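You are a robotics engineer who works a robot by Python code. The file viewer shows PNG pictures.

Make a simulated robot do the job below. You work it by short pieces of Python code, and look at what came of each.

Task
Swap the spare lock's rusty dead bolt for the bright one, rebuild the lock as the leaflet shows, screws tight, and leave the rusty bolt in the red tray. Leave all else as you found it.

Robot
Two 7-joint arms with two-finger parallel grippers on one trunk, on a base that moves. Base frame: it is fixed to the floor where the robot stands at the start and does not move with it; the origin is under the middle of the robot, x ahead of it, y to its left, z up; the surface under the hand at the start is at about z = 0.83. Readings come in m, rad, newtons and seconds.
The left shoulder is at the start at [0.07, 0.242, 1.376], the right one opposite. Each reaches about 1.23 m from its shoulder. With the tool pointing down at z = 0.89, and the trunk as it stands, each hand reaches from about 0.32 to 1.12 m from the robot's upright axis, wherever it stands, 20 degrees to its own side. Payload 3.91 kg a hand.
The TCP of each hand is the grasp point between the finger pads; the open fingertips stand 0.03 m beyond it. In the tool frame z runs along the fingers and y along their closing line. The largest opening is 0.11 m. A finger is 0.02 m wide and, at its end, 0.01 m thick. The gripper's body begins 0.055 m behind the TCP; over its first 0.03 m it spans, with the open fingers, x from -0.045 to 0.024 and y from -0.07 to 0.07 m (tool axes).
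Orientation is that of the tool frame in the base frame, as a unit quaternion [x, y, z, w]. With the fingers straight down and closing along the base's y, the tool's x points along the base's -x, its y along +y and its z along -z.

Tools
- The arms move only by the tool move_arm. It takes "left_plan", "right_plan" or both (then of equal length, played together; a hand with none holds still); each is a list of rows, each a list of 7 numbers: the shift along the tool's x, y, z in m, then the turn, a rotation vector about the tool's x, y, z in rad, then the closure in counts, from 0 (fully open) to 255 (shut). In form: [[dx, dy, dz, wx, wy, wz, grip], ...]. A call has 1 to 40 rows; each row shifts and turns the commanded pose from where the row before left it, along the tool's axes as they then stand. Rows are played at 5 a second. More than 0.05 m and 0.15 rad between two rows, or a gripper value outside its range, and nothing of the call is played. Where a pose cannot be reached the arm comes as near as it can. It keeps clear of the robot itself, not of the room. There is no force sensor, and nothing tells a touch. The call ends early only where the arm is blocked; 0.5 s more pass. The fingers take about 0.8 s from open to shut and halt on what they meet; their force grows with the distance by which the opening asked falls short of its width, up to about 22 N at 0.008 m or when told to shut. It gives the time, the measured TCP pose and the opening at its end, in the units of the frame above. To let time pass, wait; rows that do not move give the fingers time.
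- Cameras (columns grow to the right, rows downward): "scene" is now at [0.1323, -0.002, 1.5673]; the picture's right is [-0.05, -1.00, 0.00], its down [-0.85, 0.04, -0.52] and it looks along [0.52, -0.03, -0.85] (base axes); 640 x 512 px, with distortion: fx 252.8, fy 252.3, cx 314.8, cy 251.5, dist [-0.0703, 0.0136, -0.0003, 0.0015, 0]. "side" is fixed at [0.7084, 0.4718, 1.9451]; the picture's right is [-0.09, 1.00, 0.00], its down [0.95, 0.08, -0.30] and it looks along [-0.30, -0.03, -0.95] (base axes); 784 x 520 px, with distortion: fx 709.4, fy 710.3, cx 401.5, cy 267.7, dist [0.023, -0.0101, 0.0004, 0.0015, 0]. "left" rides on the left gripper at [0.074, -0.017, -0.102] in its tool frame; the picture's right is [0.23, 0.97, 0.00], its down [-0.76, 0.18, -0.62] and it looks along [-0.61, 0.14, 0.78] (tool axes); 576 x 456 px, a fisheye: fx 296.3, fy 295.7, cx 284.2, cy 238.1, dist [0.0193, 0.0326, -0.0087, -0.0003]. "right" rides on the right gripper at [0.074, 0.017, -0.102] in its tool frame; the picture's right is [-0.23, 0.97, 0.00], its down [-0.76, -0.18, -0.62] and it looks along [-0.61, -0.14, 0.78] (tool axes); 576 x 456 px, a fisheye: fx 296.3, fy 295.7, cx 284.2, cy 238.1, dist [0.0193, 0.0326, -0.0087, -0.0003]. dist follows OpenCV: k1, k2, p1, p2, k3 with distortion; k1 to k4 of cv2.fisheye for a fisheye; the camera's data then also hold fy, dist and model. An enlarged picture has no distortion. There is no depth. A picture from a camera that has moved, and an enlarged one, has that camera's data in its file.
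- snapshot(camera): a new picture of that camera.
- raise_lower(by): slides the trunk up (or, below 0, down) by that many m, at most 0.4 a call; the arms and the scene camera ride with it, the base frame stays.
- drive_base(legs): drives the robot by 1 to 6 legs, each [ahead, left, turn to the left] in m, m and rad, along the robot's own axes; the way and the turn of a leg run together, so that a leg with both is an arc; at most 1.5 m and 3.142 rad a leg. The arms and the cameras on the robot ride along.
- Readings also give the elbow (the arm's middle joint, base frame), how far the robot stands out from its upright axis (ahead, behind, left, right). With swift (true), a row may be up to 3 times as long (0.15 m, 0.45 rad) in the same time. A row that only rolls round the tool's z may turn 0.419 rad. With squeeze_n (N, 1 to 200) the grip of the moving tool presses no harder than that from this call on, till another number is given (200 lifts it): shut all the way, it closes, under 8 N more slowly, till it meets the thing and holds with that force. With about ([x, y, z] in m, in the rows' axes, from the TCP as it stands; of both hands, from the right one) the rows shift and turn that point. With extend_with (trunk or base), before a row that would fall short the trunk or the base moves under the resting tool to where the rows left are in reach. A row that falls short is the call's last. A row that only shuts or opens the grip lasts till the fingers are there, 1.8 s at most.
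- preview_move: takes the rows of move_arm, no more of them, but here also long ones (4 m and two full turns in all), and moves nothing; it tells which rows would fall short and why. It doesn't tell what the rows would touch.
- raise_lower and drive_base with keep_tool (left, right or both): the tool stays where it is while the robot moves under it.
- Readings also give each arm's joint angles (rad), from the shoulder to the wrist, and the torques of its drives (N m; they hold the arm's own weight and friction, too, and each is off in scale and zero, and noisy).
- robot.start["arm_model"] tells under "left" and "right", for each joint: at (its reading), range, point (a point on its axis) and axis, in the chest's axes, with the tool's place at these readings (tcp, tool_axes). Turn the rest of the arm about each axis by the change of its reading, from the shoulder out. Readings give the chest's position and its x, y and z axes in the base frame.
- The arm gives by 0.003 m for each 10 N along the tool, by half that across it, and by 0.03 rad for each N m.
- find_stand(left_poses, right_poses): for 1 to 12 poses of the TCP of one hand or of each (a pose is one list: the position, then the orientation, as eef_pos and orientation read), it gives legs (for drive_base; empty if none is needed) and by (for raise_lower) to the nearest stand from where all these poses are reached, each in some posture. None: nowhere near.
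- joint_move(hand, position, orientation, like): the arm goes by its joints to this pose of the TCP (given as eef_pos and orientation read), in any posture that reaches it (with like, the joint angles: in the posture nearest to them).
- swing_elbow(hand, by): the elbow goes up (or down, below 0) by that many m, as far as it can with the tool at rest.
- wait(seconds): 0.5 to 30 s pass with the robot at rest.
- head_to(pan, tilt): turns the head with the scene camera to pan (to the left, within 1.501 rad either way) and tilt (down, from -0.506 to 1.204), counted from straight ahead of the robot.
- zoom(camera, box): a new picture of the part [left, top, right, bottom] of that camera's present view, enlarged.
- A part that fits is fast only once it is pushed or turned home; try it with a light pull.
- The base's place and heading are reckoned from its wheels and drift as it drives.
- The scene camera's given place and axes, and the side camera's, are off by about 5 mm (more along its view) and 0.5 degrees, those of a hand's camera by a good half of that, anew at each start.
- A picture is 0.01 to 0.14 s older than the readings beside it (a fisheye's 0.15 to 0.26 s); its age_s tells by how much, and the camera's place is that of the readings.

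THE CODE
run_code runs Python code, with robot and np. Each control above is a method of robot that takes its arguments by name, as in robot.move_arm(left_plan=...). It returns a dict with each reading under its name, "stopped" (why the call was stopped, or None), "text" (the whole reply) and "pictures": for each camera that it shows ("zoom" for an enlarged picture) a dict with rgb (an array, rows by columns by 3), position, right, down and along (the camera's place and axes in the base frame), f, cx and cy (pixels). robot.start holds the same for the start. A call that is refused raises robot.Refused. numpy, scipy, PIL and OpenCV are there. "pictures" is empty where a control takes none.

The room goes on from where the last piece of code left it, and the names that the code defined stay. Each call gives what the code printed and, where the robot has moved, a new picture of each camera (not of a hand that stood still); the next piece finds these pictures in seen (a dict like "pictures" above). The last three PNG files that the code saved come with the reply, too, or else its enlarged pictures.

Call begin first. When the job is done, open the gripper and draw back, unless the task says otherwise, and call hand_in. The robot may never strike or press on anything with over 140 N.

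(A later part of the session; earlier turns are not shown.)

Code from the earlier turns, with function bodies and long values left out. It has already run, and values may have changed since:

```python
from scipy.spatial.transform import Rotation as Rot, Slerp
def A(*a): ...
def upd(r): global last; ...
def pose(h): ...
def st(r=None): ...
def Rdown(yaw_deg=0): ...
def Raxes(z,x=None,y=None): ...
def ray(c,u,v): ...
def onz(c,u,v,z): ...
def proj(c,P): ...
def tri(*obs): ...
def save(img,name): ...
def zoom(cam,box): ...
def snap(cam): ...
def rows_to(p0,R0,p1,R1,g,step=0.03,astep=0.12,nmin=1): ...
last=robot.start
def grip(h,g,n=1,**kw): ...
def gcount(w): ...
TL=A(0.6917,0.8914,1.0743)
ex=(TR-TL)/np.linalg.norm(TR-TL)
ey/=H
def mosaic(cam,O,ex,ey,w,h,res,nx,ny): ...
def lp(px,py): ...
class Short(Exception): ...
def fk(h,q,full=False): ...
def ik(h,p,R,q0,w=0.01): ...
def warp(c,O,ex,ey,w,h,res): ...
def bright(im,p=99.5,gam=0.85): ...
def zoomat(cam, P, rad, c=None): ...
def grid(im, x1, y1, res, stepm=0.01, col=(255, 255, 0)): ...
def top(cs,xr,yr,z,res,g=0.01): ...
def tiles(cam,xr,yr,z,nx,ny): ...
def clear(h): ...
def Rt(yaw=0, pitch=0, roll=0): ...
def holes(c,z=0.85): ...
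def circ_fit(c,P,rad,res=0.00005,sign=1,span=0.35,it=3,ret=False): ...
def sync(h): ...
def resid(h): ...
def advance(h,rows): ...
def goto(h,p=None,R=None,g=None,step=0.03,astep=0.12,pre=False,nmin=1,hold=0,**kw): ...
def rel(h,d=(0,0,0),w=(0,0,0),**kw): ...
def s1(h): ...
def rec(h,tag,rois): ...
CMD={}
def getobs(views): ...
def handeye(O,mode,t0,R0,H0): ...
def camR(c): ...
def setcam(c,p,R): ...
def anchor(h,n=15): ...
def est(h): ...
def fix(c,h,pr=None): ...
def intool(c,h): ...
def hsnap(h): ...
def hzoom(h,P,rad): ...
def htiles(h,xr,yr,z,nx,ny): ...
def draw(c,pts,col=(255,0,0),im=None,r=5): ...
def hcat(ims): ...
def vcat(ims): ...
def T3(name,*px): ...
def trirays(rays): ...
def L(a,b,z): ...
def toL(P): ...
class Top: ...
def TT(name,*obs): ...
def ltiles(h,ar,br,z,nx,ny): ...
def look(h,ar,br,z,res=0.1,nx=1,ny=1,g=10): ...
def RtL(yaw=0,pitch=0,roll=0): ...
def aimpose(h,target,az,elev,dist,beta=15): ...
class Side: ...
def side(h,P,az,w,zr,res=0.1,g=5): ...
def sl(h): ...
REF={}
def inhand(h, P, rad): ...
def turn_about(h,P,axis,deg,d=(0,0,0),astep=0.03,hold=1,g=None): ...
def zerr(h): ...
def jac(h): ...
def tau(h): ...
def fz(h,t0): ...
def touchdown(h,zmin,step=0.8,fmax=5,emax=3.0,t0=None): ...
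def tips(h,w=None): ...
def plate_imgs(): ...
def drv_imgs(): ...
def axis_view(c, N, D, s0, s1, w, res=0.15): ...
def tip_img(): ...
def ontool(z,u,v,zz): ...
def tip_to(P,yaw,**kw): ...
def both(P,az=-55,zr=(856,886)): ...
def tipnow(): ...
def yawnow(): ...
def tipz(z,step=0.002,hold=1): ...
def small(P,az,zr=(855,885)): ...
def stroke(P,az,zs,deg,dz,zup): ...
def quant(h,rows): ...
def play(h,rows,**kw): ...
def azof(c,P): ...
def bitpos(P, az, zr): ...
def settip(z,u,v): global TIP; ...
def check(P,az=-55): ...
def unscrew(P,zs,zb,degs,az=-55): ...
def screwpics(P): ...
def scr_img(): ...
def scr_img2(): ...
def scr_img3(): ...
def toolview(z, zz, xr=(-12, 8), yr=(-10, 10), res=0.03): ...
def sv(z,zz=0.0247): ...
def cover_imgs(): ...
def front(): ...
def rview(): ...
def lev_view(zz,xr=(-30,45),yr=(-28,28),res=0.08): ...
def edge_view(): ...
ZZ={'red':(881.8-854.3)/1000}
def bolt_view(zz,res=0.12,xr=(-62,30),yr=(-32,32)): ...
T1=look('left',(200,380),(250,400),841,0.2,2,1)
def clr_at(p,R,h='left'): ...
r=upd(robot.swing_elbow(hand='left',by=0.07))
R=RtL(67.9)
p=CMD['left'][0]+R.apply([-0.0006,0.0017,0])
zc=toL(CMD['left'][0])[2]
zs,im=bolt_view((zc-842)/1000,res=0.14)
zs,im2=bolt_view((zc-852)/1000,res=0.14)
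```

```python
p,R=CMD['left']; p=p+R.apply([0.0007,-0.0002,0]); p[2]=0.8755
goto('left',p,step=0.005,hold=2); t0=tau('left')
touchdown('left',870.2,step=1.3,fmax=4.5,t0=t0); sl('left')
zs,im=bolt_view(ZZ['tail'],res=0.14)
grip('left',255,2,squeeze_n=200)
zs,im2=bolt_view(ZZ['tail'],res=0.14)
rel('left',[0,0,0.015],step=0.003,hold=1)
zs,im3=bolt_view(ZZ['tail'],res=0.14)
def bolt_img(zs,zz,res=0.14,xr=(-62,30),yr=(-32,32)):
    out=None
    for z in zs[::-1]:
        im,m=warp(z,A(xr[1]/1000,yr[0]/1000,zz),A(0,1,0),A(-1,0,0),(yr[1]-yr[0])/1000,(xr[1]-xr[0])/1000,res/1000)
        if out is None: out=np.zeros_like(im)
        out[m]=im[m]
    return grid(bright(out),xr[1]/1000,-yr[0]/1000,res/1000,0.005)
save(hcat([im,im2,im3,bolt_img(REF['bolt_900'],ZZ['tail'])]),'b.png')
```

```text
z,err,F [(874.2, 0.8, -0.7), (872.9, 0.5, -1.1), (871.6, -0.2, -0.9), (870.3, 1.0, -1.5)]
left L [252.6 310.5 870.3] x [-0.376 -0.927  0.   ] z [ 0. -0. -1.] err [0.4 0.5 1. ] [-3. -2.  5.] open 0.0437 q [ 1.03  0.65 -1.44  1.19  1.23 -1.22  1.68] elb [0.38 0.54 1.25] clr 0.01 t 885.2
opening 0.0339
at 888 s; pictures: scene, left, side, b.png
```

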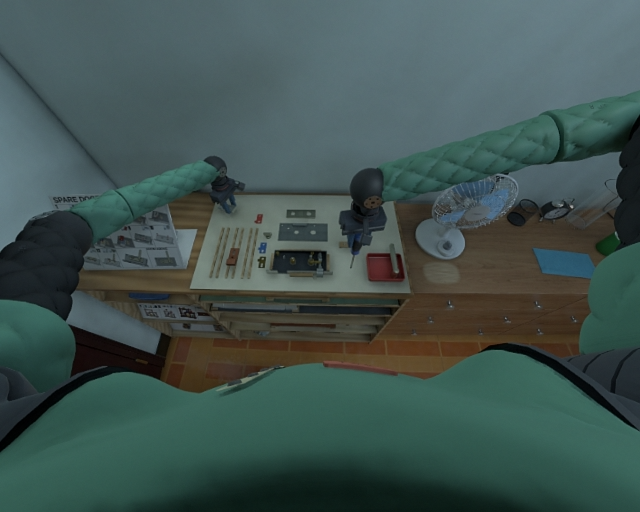

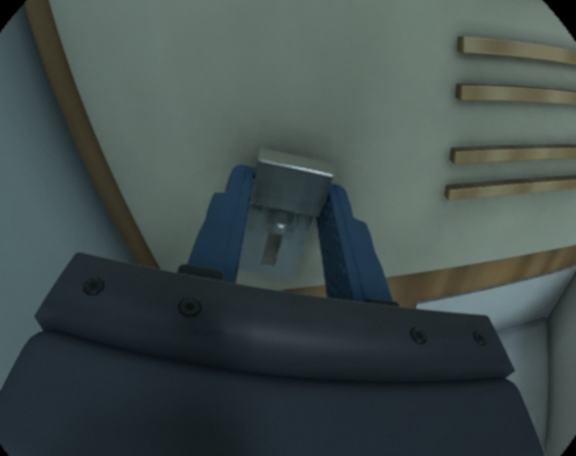

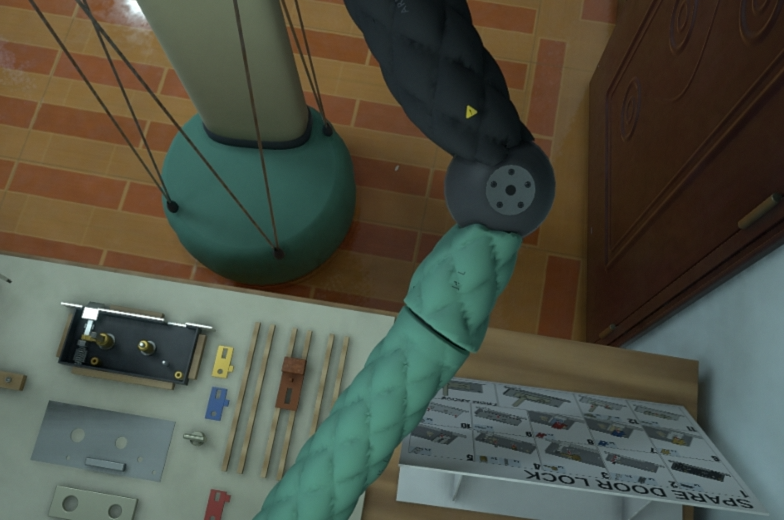

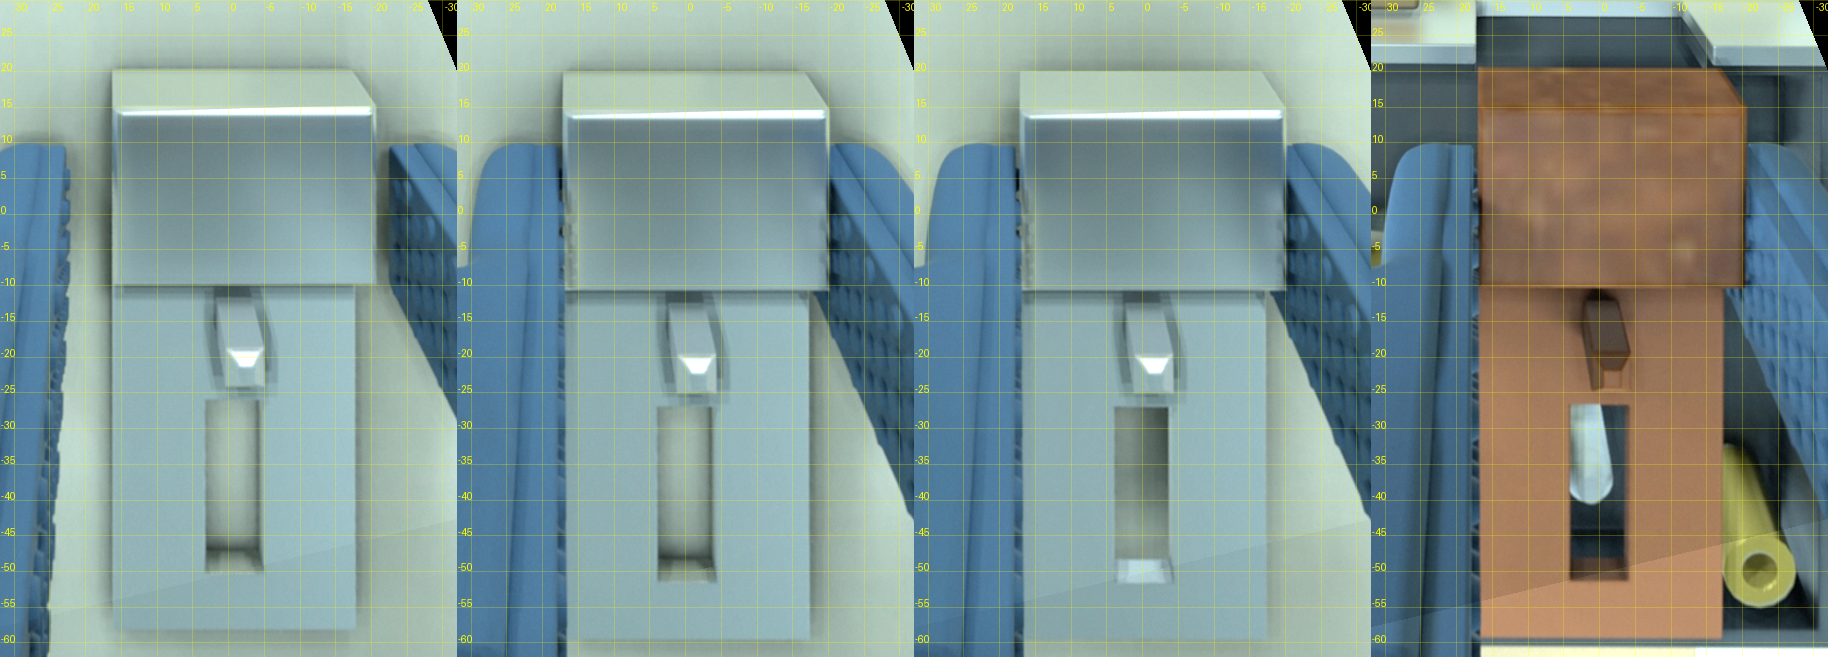

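```python
rel('left',[0,0,0.055],step=0.012)
goto('left',L(-27,61.6,940),RtL(0),step=0.02,astep=0.08,hold=1); sl('left')
e=last['left_elbow'][2]
if e>1.19:
    r=upd(robot.swing_elbow(hand='left',by=float(1.175-e))); print(r['stopped'], r['left_elbow'])
goto('left',L(-27,61.6,910),step=0.01,hold=1)
goto('left',L(-27,61.6,900),step=0.003,hold=2); sl('left')
zs,im=bolt_view(ZZ['tail'],res=0.11,xr=(-62,38))
save(hcat([im,bolt_img(REF['bolt_900'],ZZ['tail'],res=0.11,xr=(-62,38))]),'b.png')
```

```text
left L [-27.   61.6 940. ] x [-1. -0. -0.] z [ 0. -0. -1.] err [ 0.3 -0.8 -0. ] [ 1. -8.  4.] open 0.0002 q [ 1.05  0.7  -1.66  2.    1.   -1.36  1.31] elb [0.37 0.56 1.26] clr 0.23 t 893.3
None [0.3162, 0.5564, 1.1789]
left L [-27.   61.6 900. ] x [-1. -0. -0.] z [ 0. -0. -1.] err [-0.2 -0.9 -0.4] [ 1. -8.  8.] open 0.0002 q [ 0.78  0.67 -1.39  1.94  0.87 -1.48  1.17] elb [0.31 0.55 1.17] clr 0.22 t 896.9
at 897 s; pictures: scene, left, side, b.png
```

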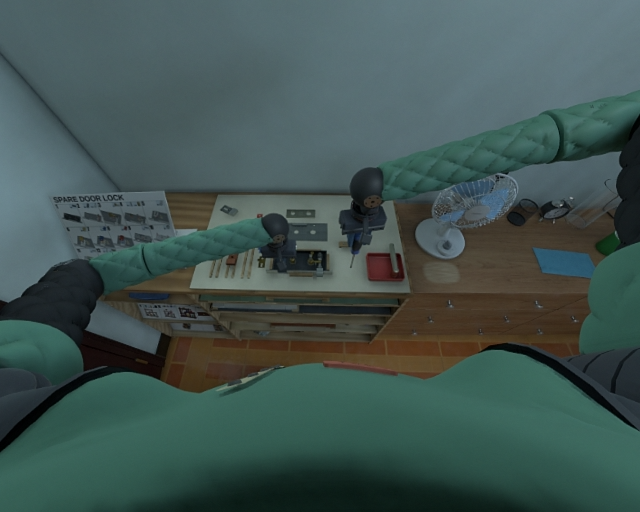

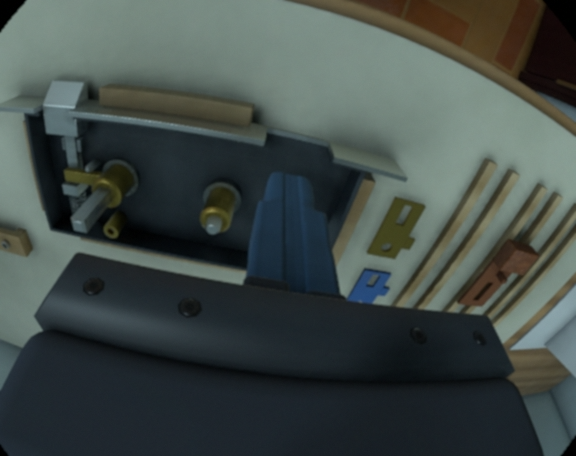

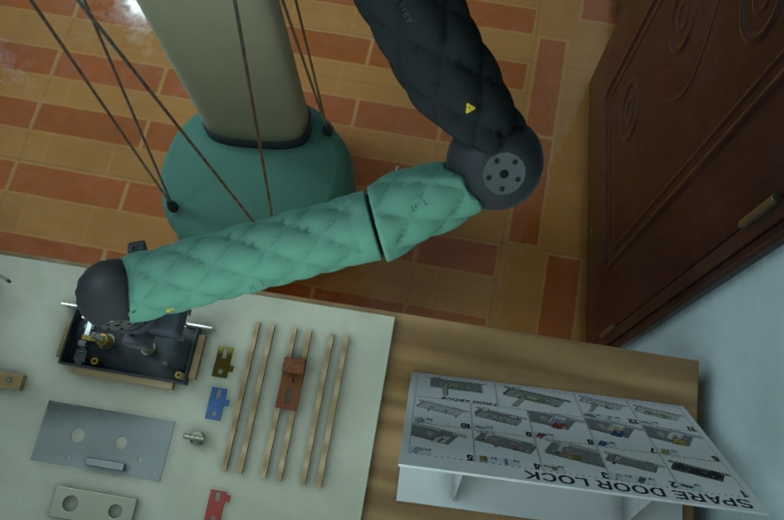

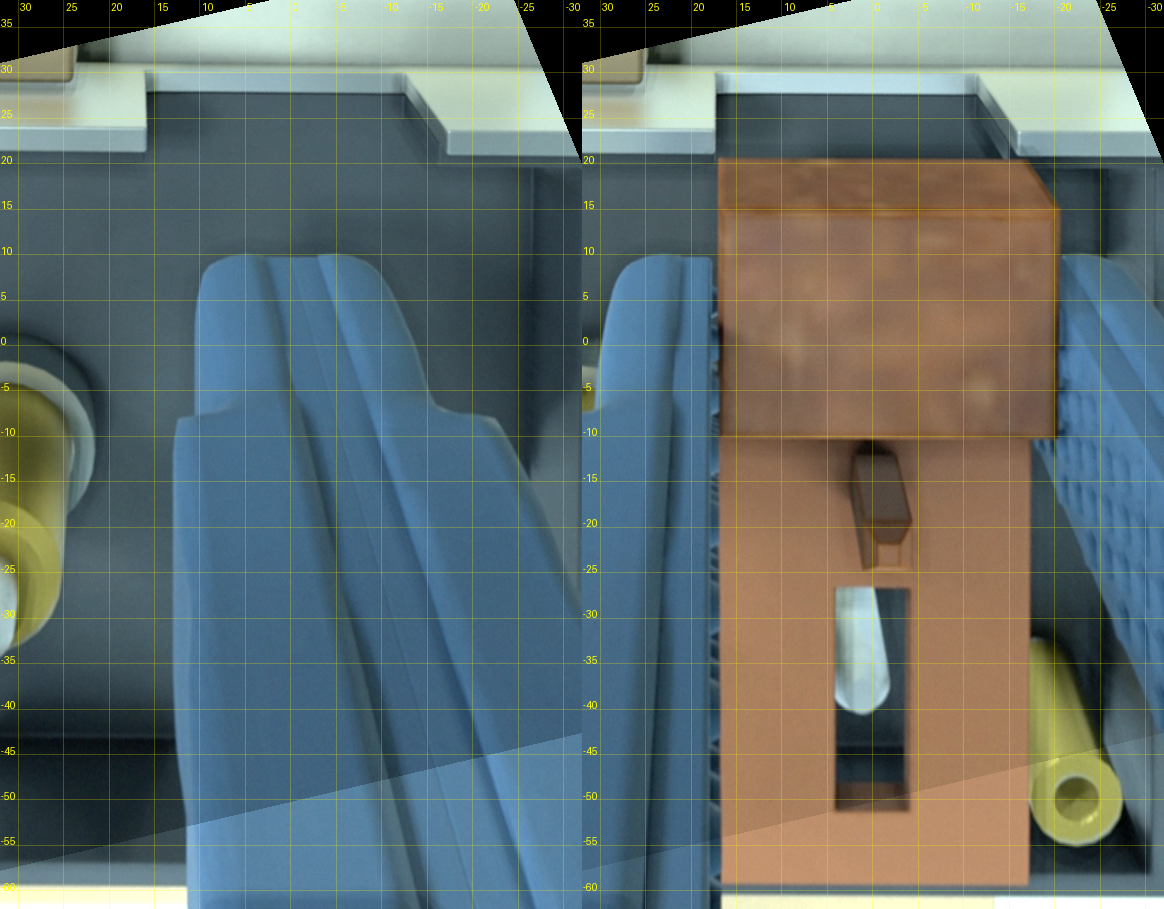

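```python
goto('left',L(-27,61.6,950),step=0.015,g=gcount(0.07))
goto('left',L(250,310,960),RtL(68),step=0.025,astep=0.1,hold=2); sl('left')
T1=look('left',(200,320),(250,400),842,0.15,2,1); save(T1.im,'a.png')
c=zoomat('scene',L(200,280,840),0.17); save(bright(c['rgb']),'b.png')
```

```text
left L [250. 310. 960.] x [-0.374 -0.927  0.   ] z [ 0. -0. -1.] err [-2.4  0.1 -0.8] [-3. -5.  3.] open 0.0705 q [ 0.9   0.67 -1.07  1.34  1.06 -1.48  1.67] elb [0.35 0.55 1.22] clr 0.05 t 901.8
at 902 s; pictures: scene, left, side, a.png, b.png
```

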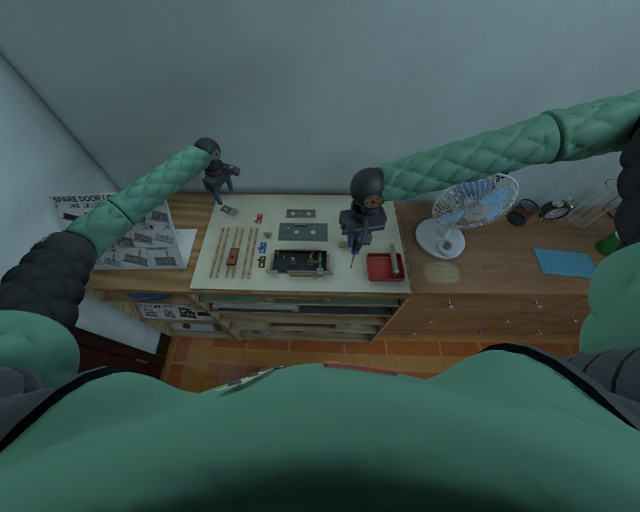

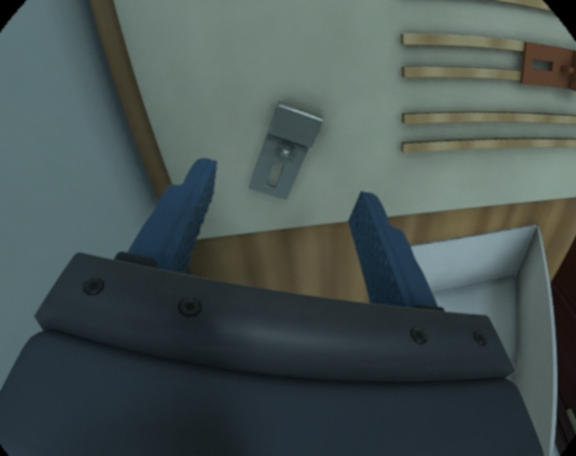

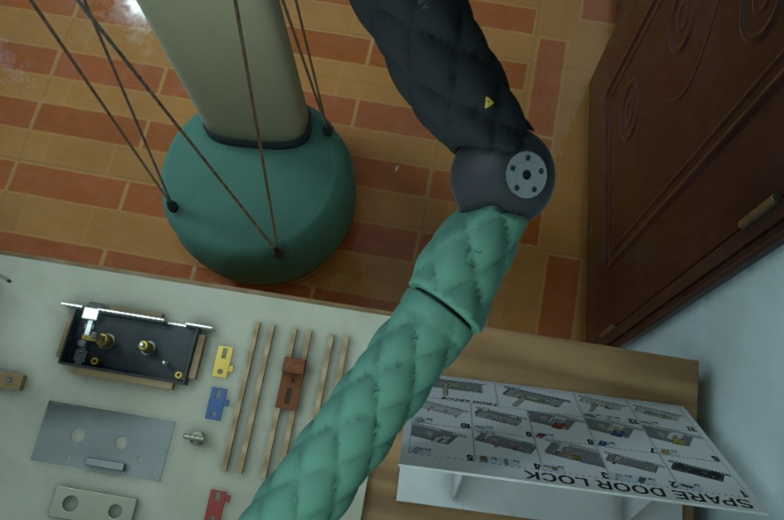

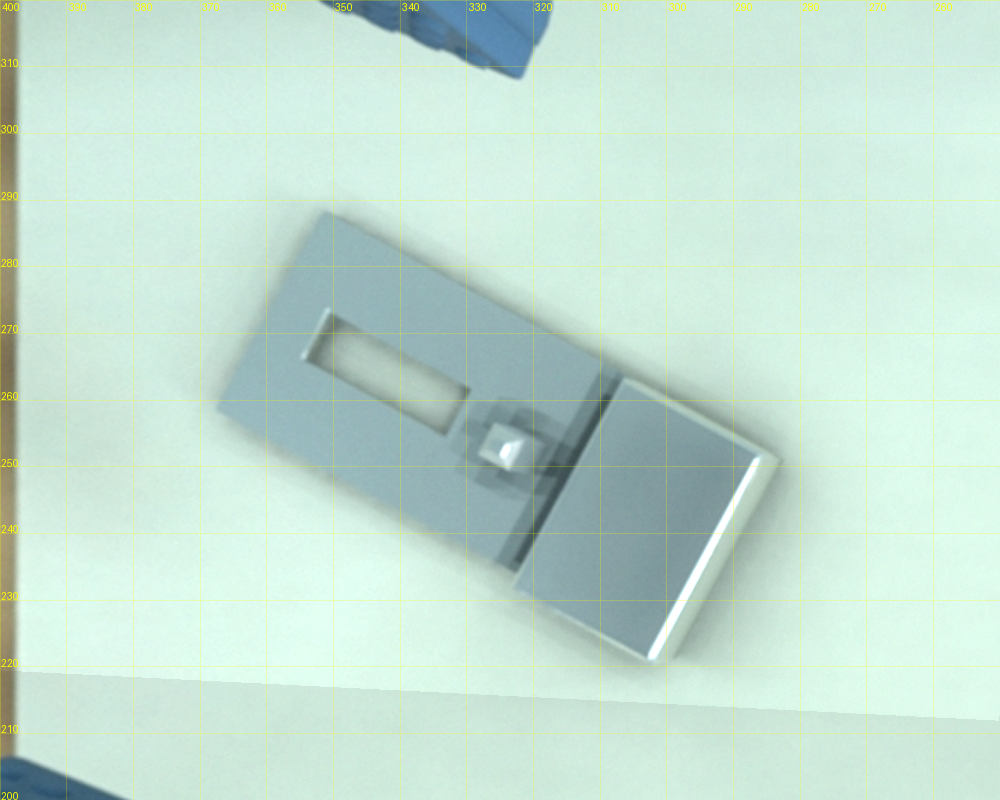

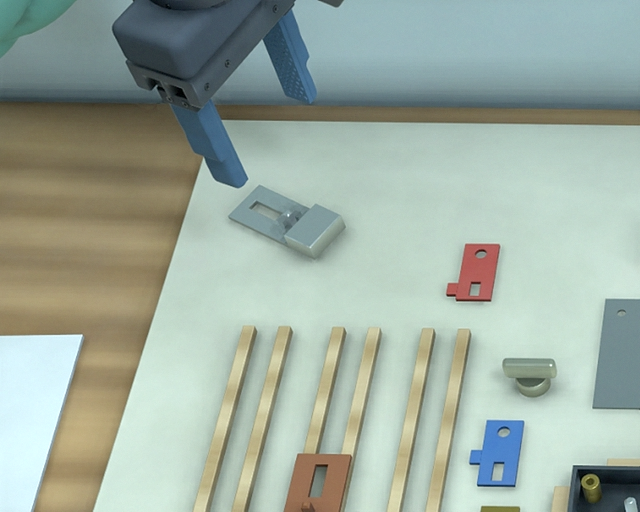

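```python
c1=T1.at(327,210,842); c2=T1.at(216,408,842); c3=T1.at(470,388,842); c4=T1.at(446,436,842); c5=T1.at(329,309,842); c6=T1.at(302,358,842)
tail=(c1+c2)/2; sf=(c3+c4)/2; ax=(tail-sf)/np.linalg.norm(tail-sf); yaw=np.degrees(np.arctan2(ax[1],ax[0])); print(tail,sf,yaw, np.degrees(np.arctan2(*(c1-c2)[[1,0]]))+90)
yaw=61.4; ax=A(np.cos(np.radians(yaw)),np.sin(np.radians(yaw)),0)
Pg=tail-ax*56.3
goto('left',L(Pg[0],Pg[1],890),RtL(yaw),g=gcount(0.044),step=0.012,hold=2); sl('left')
zs,im=bolt_view((890-842)/1000,res=0.12); save(im,'b.png')
```

```text
[273.65  359.275 842.   ] [258.2 331.3 842. ] 61.089059510183816 60.72474572274746
left L [246.7 309.8 890. ] x [-0.479 -0.878  0.   ] z [ 0. -0. -1.] err [-1.8  0.7  0.3] [ 1. -1.  2.] open 0.0446 q [ 0.86  0.63 -1.1   1.25  1.03 -1.4   1.52] elb [0.34 0.54 1.19] clr 0.02 t 903.5
at 904 s; pictures: scene, left, side, b.png
```

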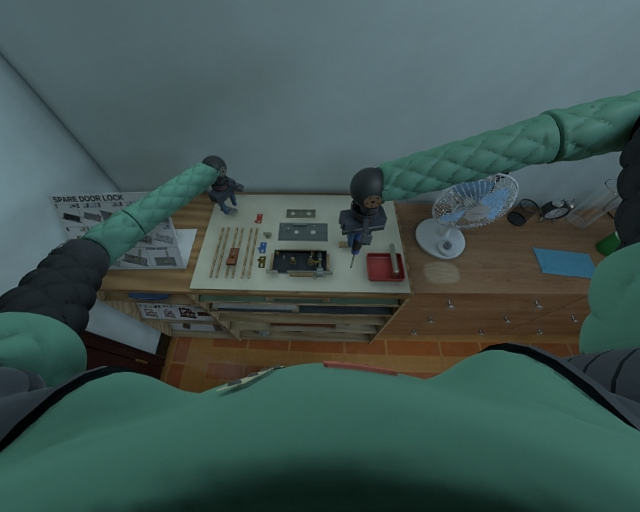

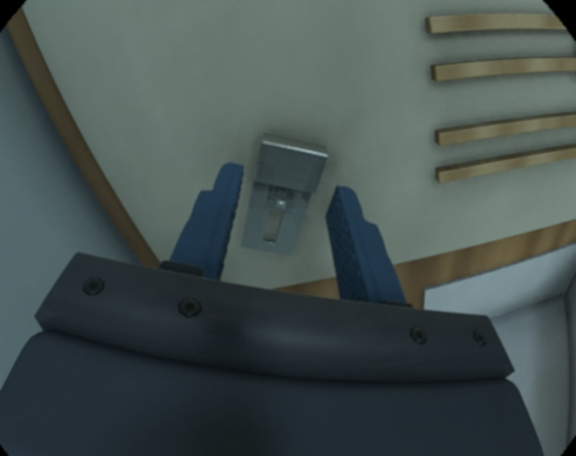

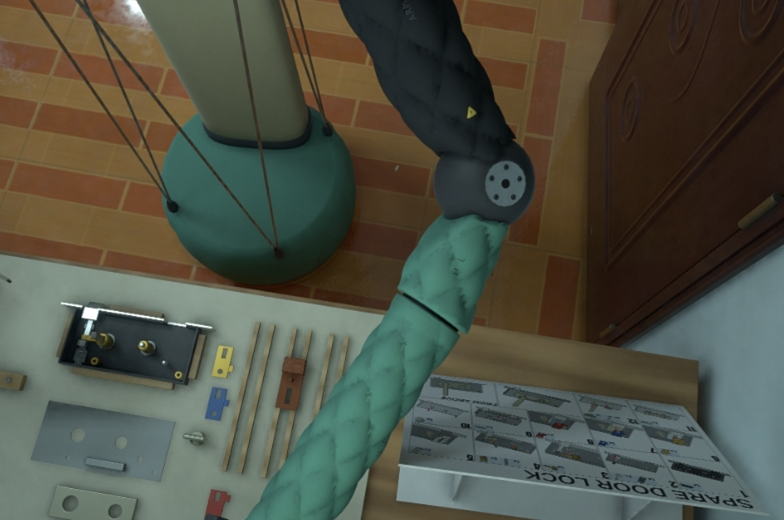

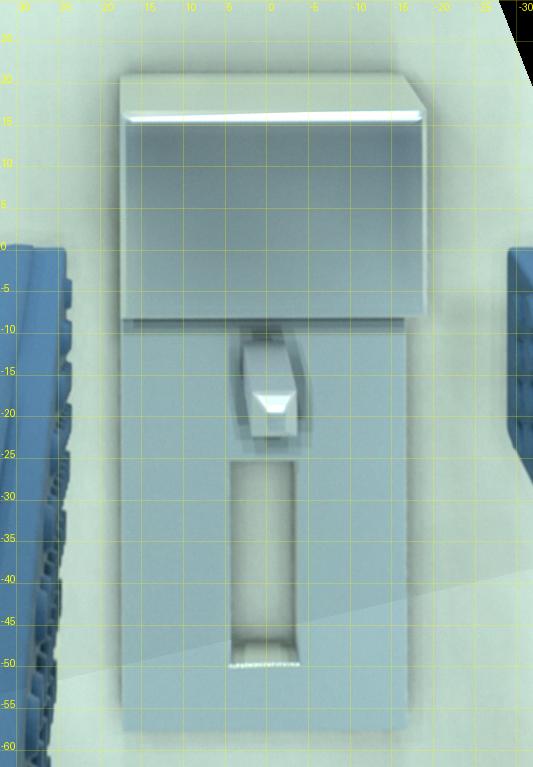

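```python
p,R=CMD['left']; p=p+R.apply([-0.0015,-0.0002,0]); p[2]=0.873
goto('left',p,step=0.005,hold=2); t0=tau('left')
touchdown('left',868.9,step=1.0,fmax=4.5,t0=t0); sl('left')
grip('left',255,3,squeeze_n=200)
ZZ['tail2']=(toL(CMD['left'][0])[2]-842)/1000+0.0003
ims=[bolt_view(ZZ['tail2'],res=0.14)[1]]
rel('left',[0,0,0.006],step=0.002,hold=1); ims.append(bolt_view(ZZ['tail2'],res=0.14)[1]); print(last['left_opening'])
upd(robot.wait(seconds=4)); ims.append(bolt_view(ZZ['tail2'],res=0.14)[1]); print(last['left_opening'])
p,R=CMD['left']; q=toL(p)
goto('left',L(q[0]-10,q[1]-25,q[2]),RtL(45),step=0.005,astep=0.04,hold=1); ims.append(bolt_view(ZZ['tail2'],res=0.14)[1]); sl('left')
save(hcat(ims),'b.png')
```

```text
z,err,F [(872.0, 0.5, 0.0), (871.0, 0.2, -0.4), (870.0, 0.4, -1.4), (869.0, 1.2, 0.4)]
left L [247.6 311.  869. ] x [-0.479 -0.878  0.   ] z [ 0. -0. -1.] err [0.1 1.  1.2] [ 3. -0.  2.] open 0.0446 q [ 0.86  0.62 -1.12  1.21  1.03 -1.36  1.51] elb [0.35 0.53 1.19] clr 0.01 t 906.8
opening 0.0341
0.0341
0.0341
left L [237.7 286.1 875. ] x [-0.707 -0.707  0.   ] z [ 0. -0. -1.] err [-0.3  2.4  1.1] [ 0. -4.  4.] open 0.0341 q [ 0.86  0.62 -1.15  1.27  1.04 -1.37  1.28] elb [0.35 0.53 1.19] clr 0.03 t 915.1
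at 915 s; pictures: scene, left, side, b.png
```

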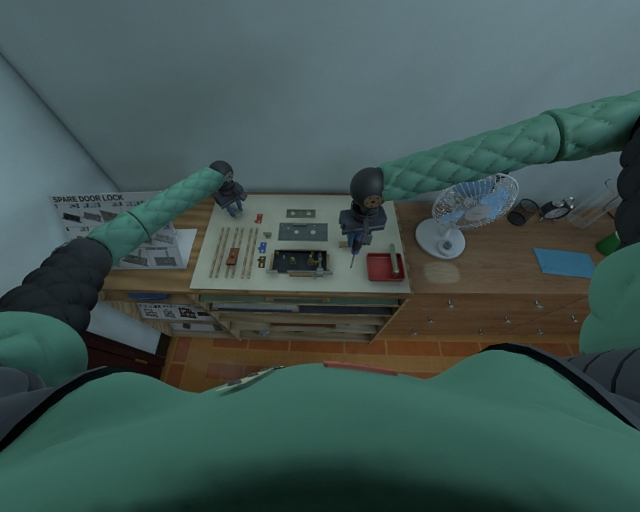

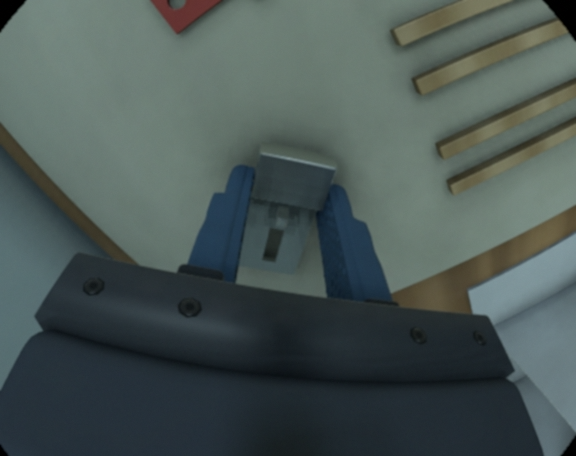

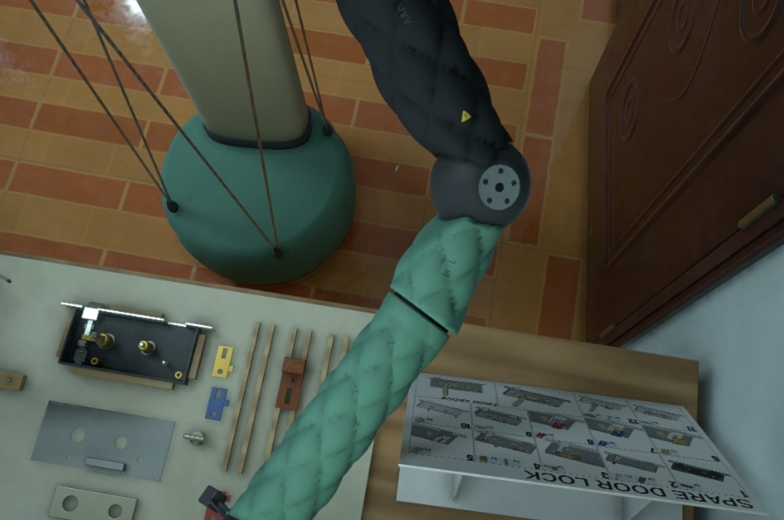

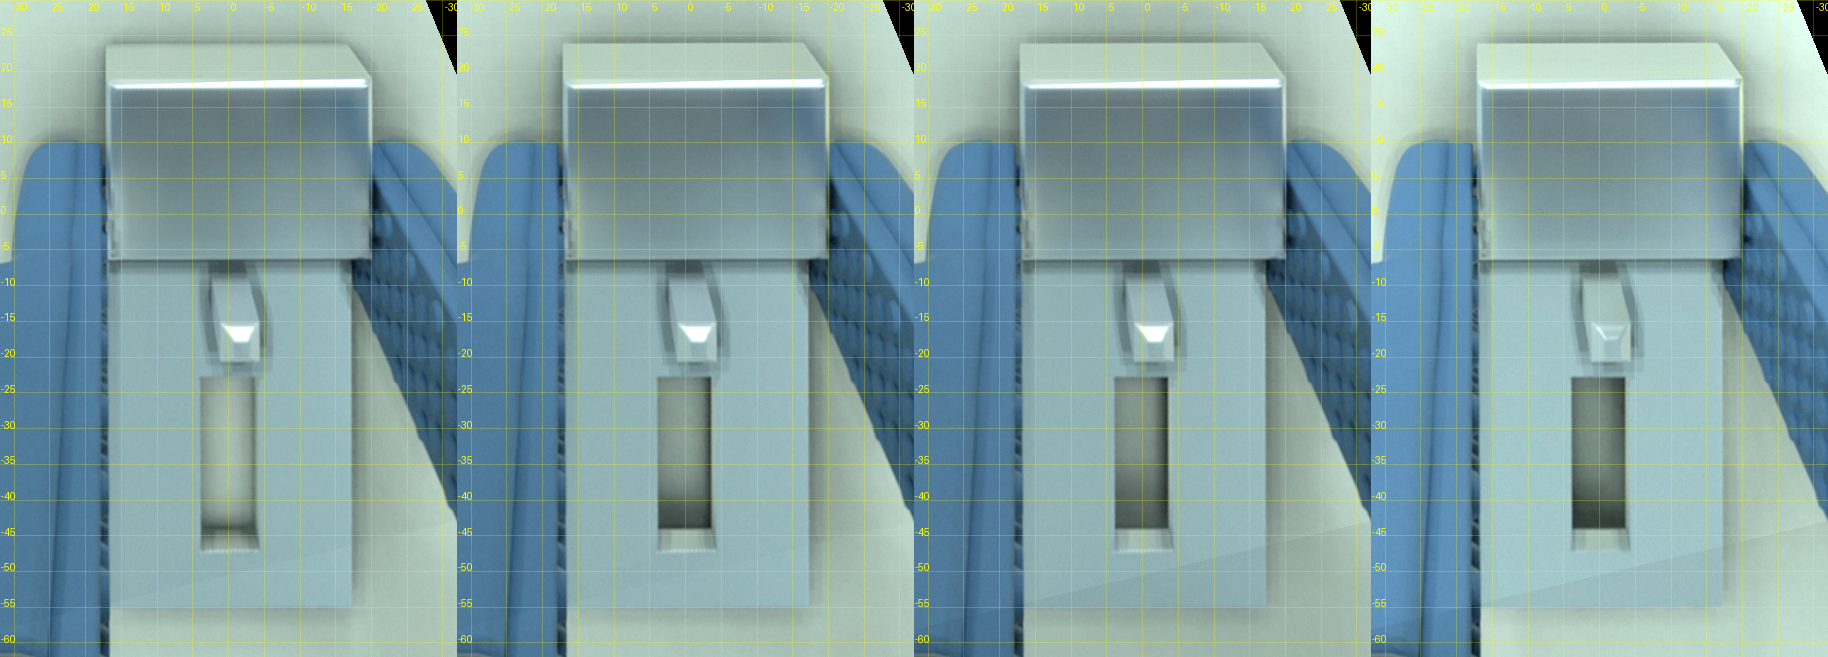

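```python
class Lost(Exception): pass
def carry(h,way,step=0.008,astep=0.04,tol=0.0012,seg=0.045):
    w0=last[h+'_opening']
    for p,R in way:
        p0,R0=CMD[h]; R=R0 if R is None else R
        n=max(1,int(np.ceil(max(np.linalg.norm(p-p0)/seg,(R0.inv()*R).magnitude()/0.3)))); rv=(R0.inv()*R).as_rotvec()
        for i in range(1,n+1):
            goto(h,p0+(p-p0)*i/n,R0*Rot.from_rotvec(rv*i/n),step=step,astep=astep)
            if abs(last[h+'_opening']-w0)>tol:
                sl(h); raise Lost('opening changed')
ims=[]
carry('left',[(L(232,270,875),RtL(0)),(L(232,270,884),None),(L(130,215,884),None)]); ims.append(bolt_view(ZZ['tail2'],res=0.14)[1]); sl('left')
carry('left',[(L(70,190,903),None),(L(-23,62.4,903),None)]); 
goto('left',L(-23,62.4,899),step=0.002,hold=2); sl('left')
zs,im=bolt_view(ZZ['tail2'],res=0.11,xr=(-58,42))
save(hcat(ims+[im,bolt_img(REF['bolt_900'],ZZ['tail'],res=0.11,xr=(-62,38))]),'b.png')
```

```text
left L [130. 215. 884.] x [-1. -0. -0.] z [ 0. -0. -1.] err [-0.2  1.4  0.5] [ 2. -2.  2.] open 0.0341 q [ 0.85  0.73 -1.29  1.6   1.02 -1.36  0.77] elb [0.32 0.57 1.2 ] clr 0.10 t 925.4
left L [-23.   62.4 899. ] x [-1. -0. -0.] z [ 0. -0. -1.] err [ 0.8 -0.5 -0.6] [2. 0. 2.] open 0.0341 q [ 0.75  0.66 -1.35  1.93  0.86 -1.49  1.14] elb [0.3  0.55 1.16] clr 0.22 t 935.0
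at 935 s; pictures: scene, left, side, b.png
```

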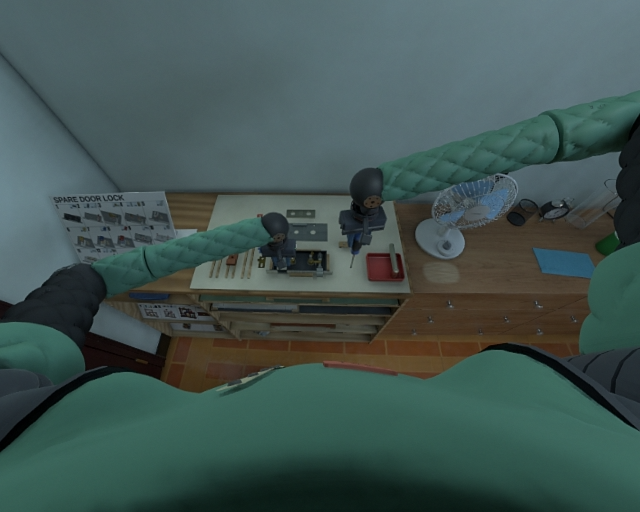

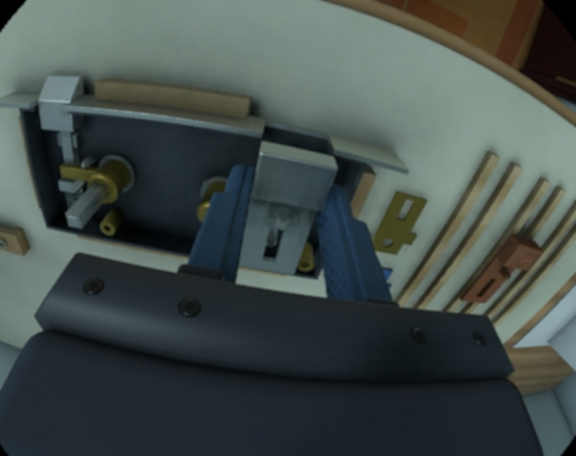

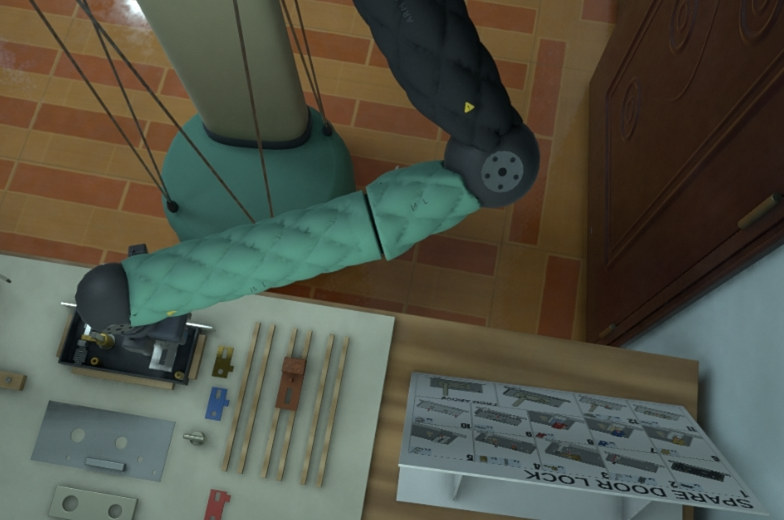

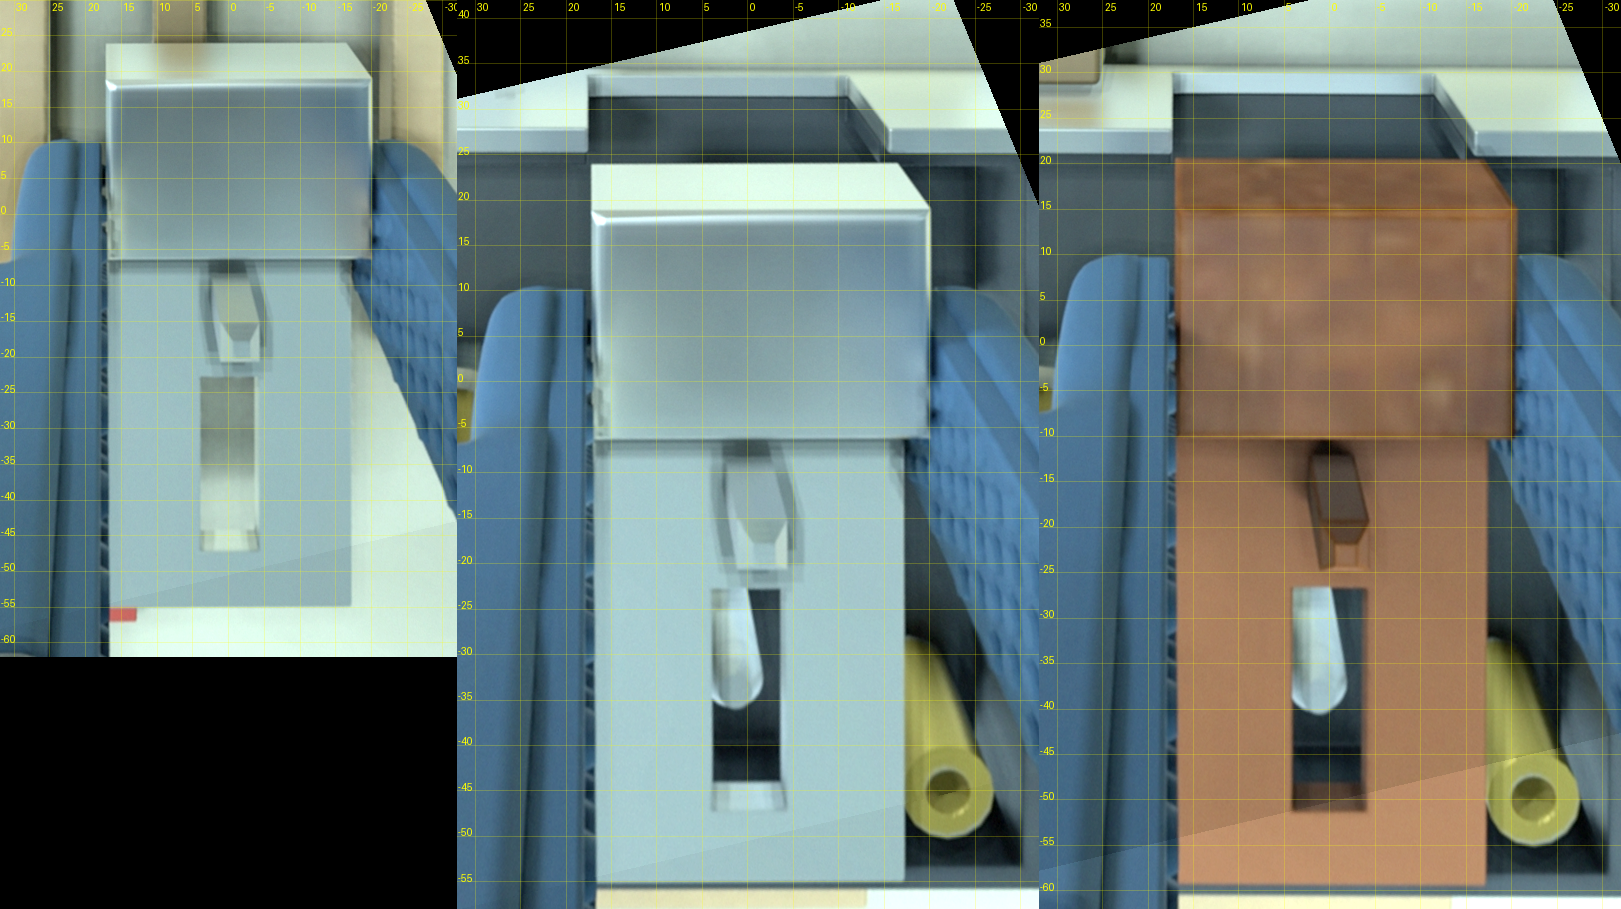

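```python
t0=tau('left')
touchdown('left',889,step=2.0,fmax=4.5,t0=t0); sl('left')
zs,im=bolt_view(ZZ['tail2'],res=0.11,xr=(-58,34))
save(hcat([im,bolt_img(REF['bolt_890'],ZZ['tail'],res=0.11,xr=(-62,30))]),'b.png')
```

```text
z,err,F [(897.0, -0.8, 0.6), (895.0, -0.9, 0.4), (893.0, -0.8, -1.4), (891.0, -0.0, 1.1), (889.0, -0.4, 0.9)]
left L [-23.   62.4 889. ] x [-1. -0. -0.] z [ 0. -0. -1.] err [-0.6 -1.1 -0.4] [ 4. -2. -0.] open 0.0341 q [ 0.74  0.66 -1.36  1.92  0.85 -1.48  1.14] elb [0.3  0.54 1.15] clr 0.22 t 937.9
at 938 s; pictures: scene, left, side, b.png
```

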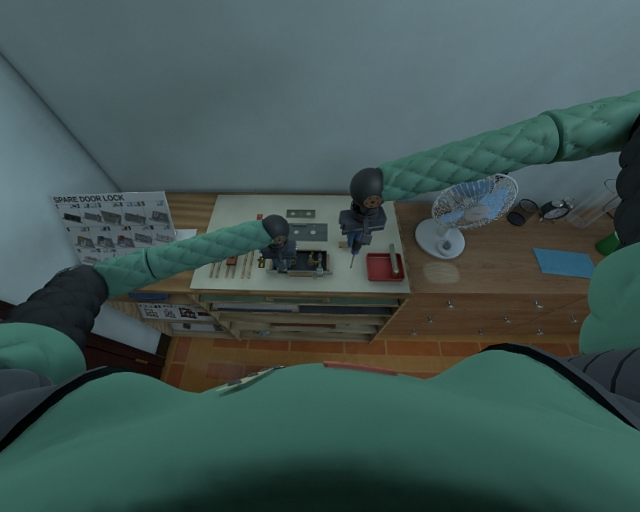

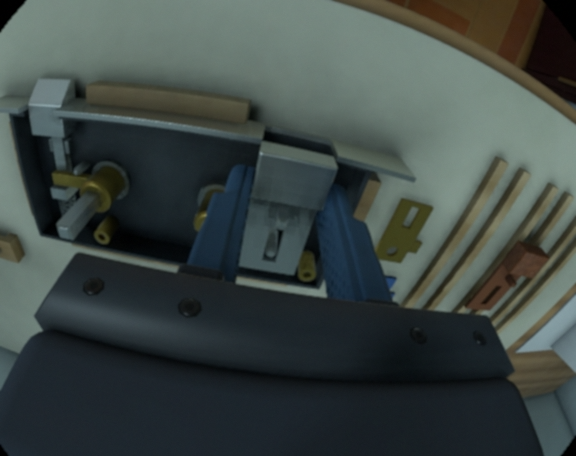

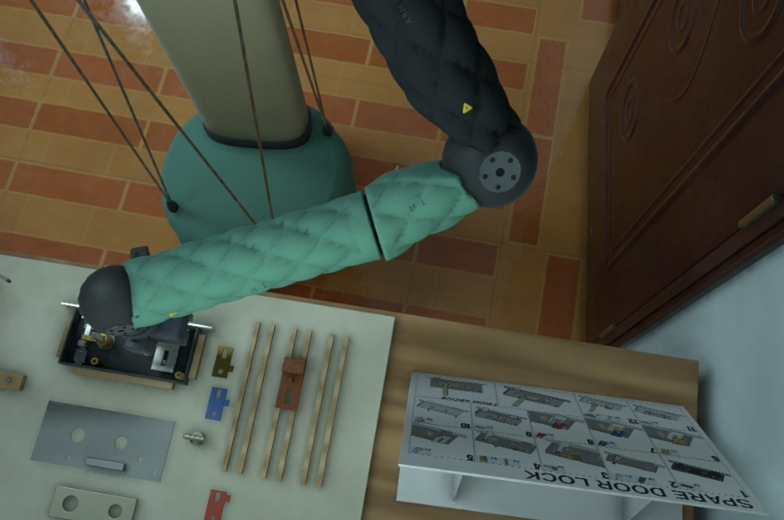

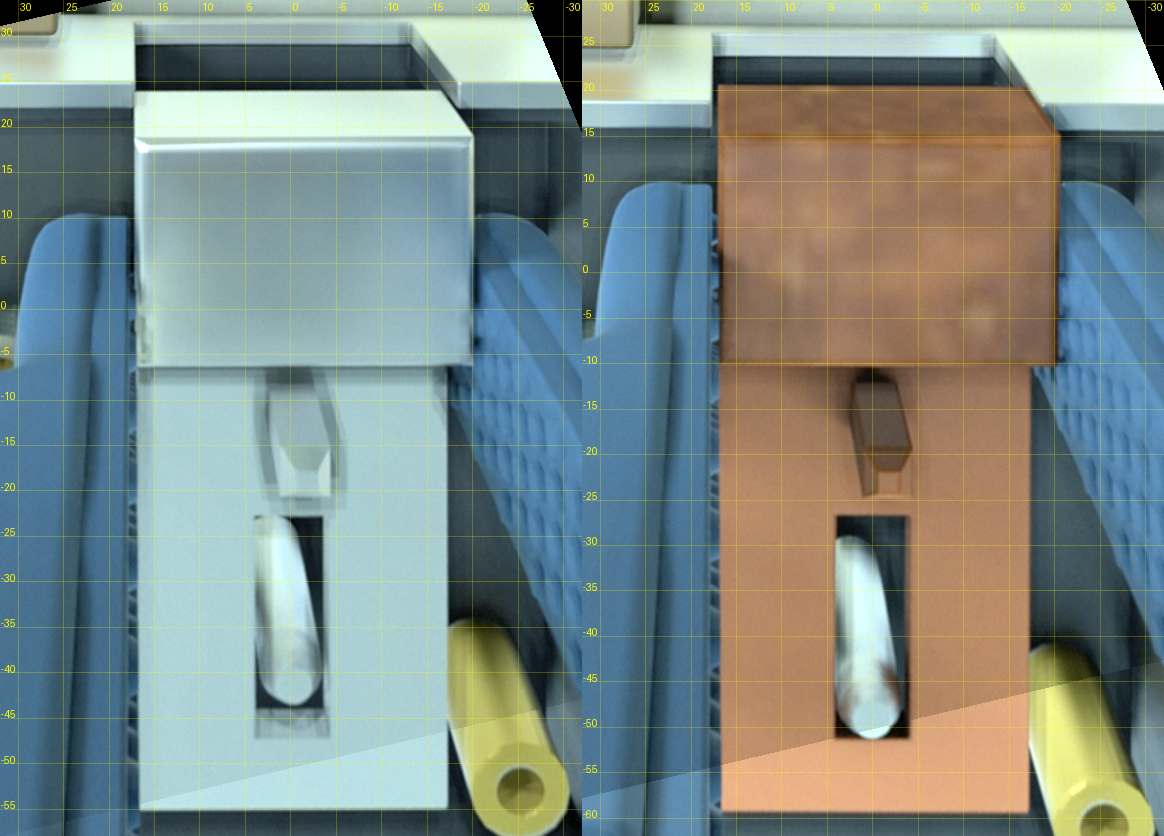

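```python
goto('left',L(-23.3,62.2,887),step=0.002,hold=1)
touchdown('left',875,step=2.0,fmax=4.5,t0=t0)
touchdown('left',870.5,step=0.9,fmax=4.5,t0=t0); sl('left')
upd(robot.wait(seconds=0.5))
zs,im=bolt_view(ZZ['tail2'],res=0.11,xr=(-58,34))
save(hcat([im,bolt_img(REF['bolt'],ZZ['tail'],res=0.11,xr=(-62,30))]),'b.png')
```

```text
z,err,F [(885.0, 0.1, 1.1), (883.0, 0.3, 0.4), (881.0, -0.6, -0.3), (879.0, -0.5, -0.5), (877.0, 0.2, 0.3), (875.0, -1.1, 0.6)]
z,err,F [(874.1, -0.0, 0.3), (873.2, 0.4, 1.3), (872.3, 0.3, 2.7), (871.4, 1.1, 4.4), (870.5, 2.0, 4.3)]
left L [-23.3  62.2 870.5] x [-1. -0. -0.] z [ 0. -0. -1.] err [ 0.8 -0.5  2. ] [ 2.  0. -0.] open 0.0341 q [ 0.74  0.65 -1.38  1.89  0.84 -1.46  1.13] elb [0.3  0.54 1.15] clr 0.22 t 944.7
at 945 s; pictures: scene, left, side, b.png
```

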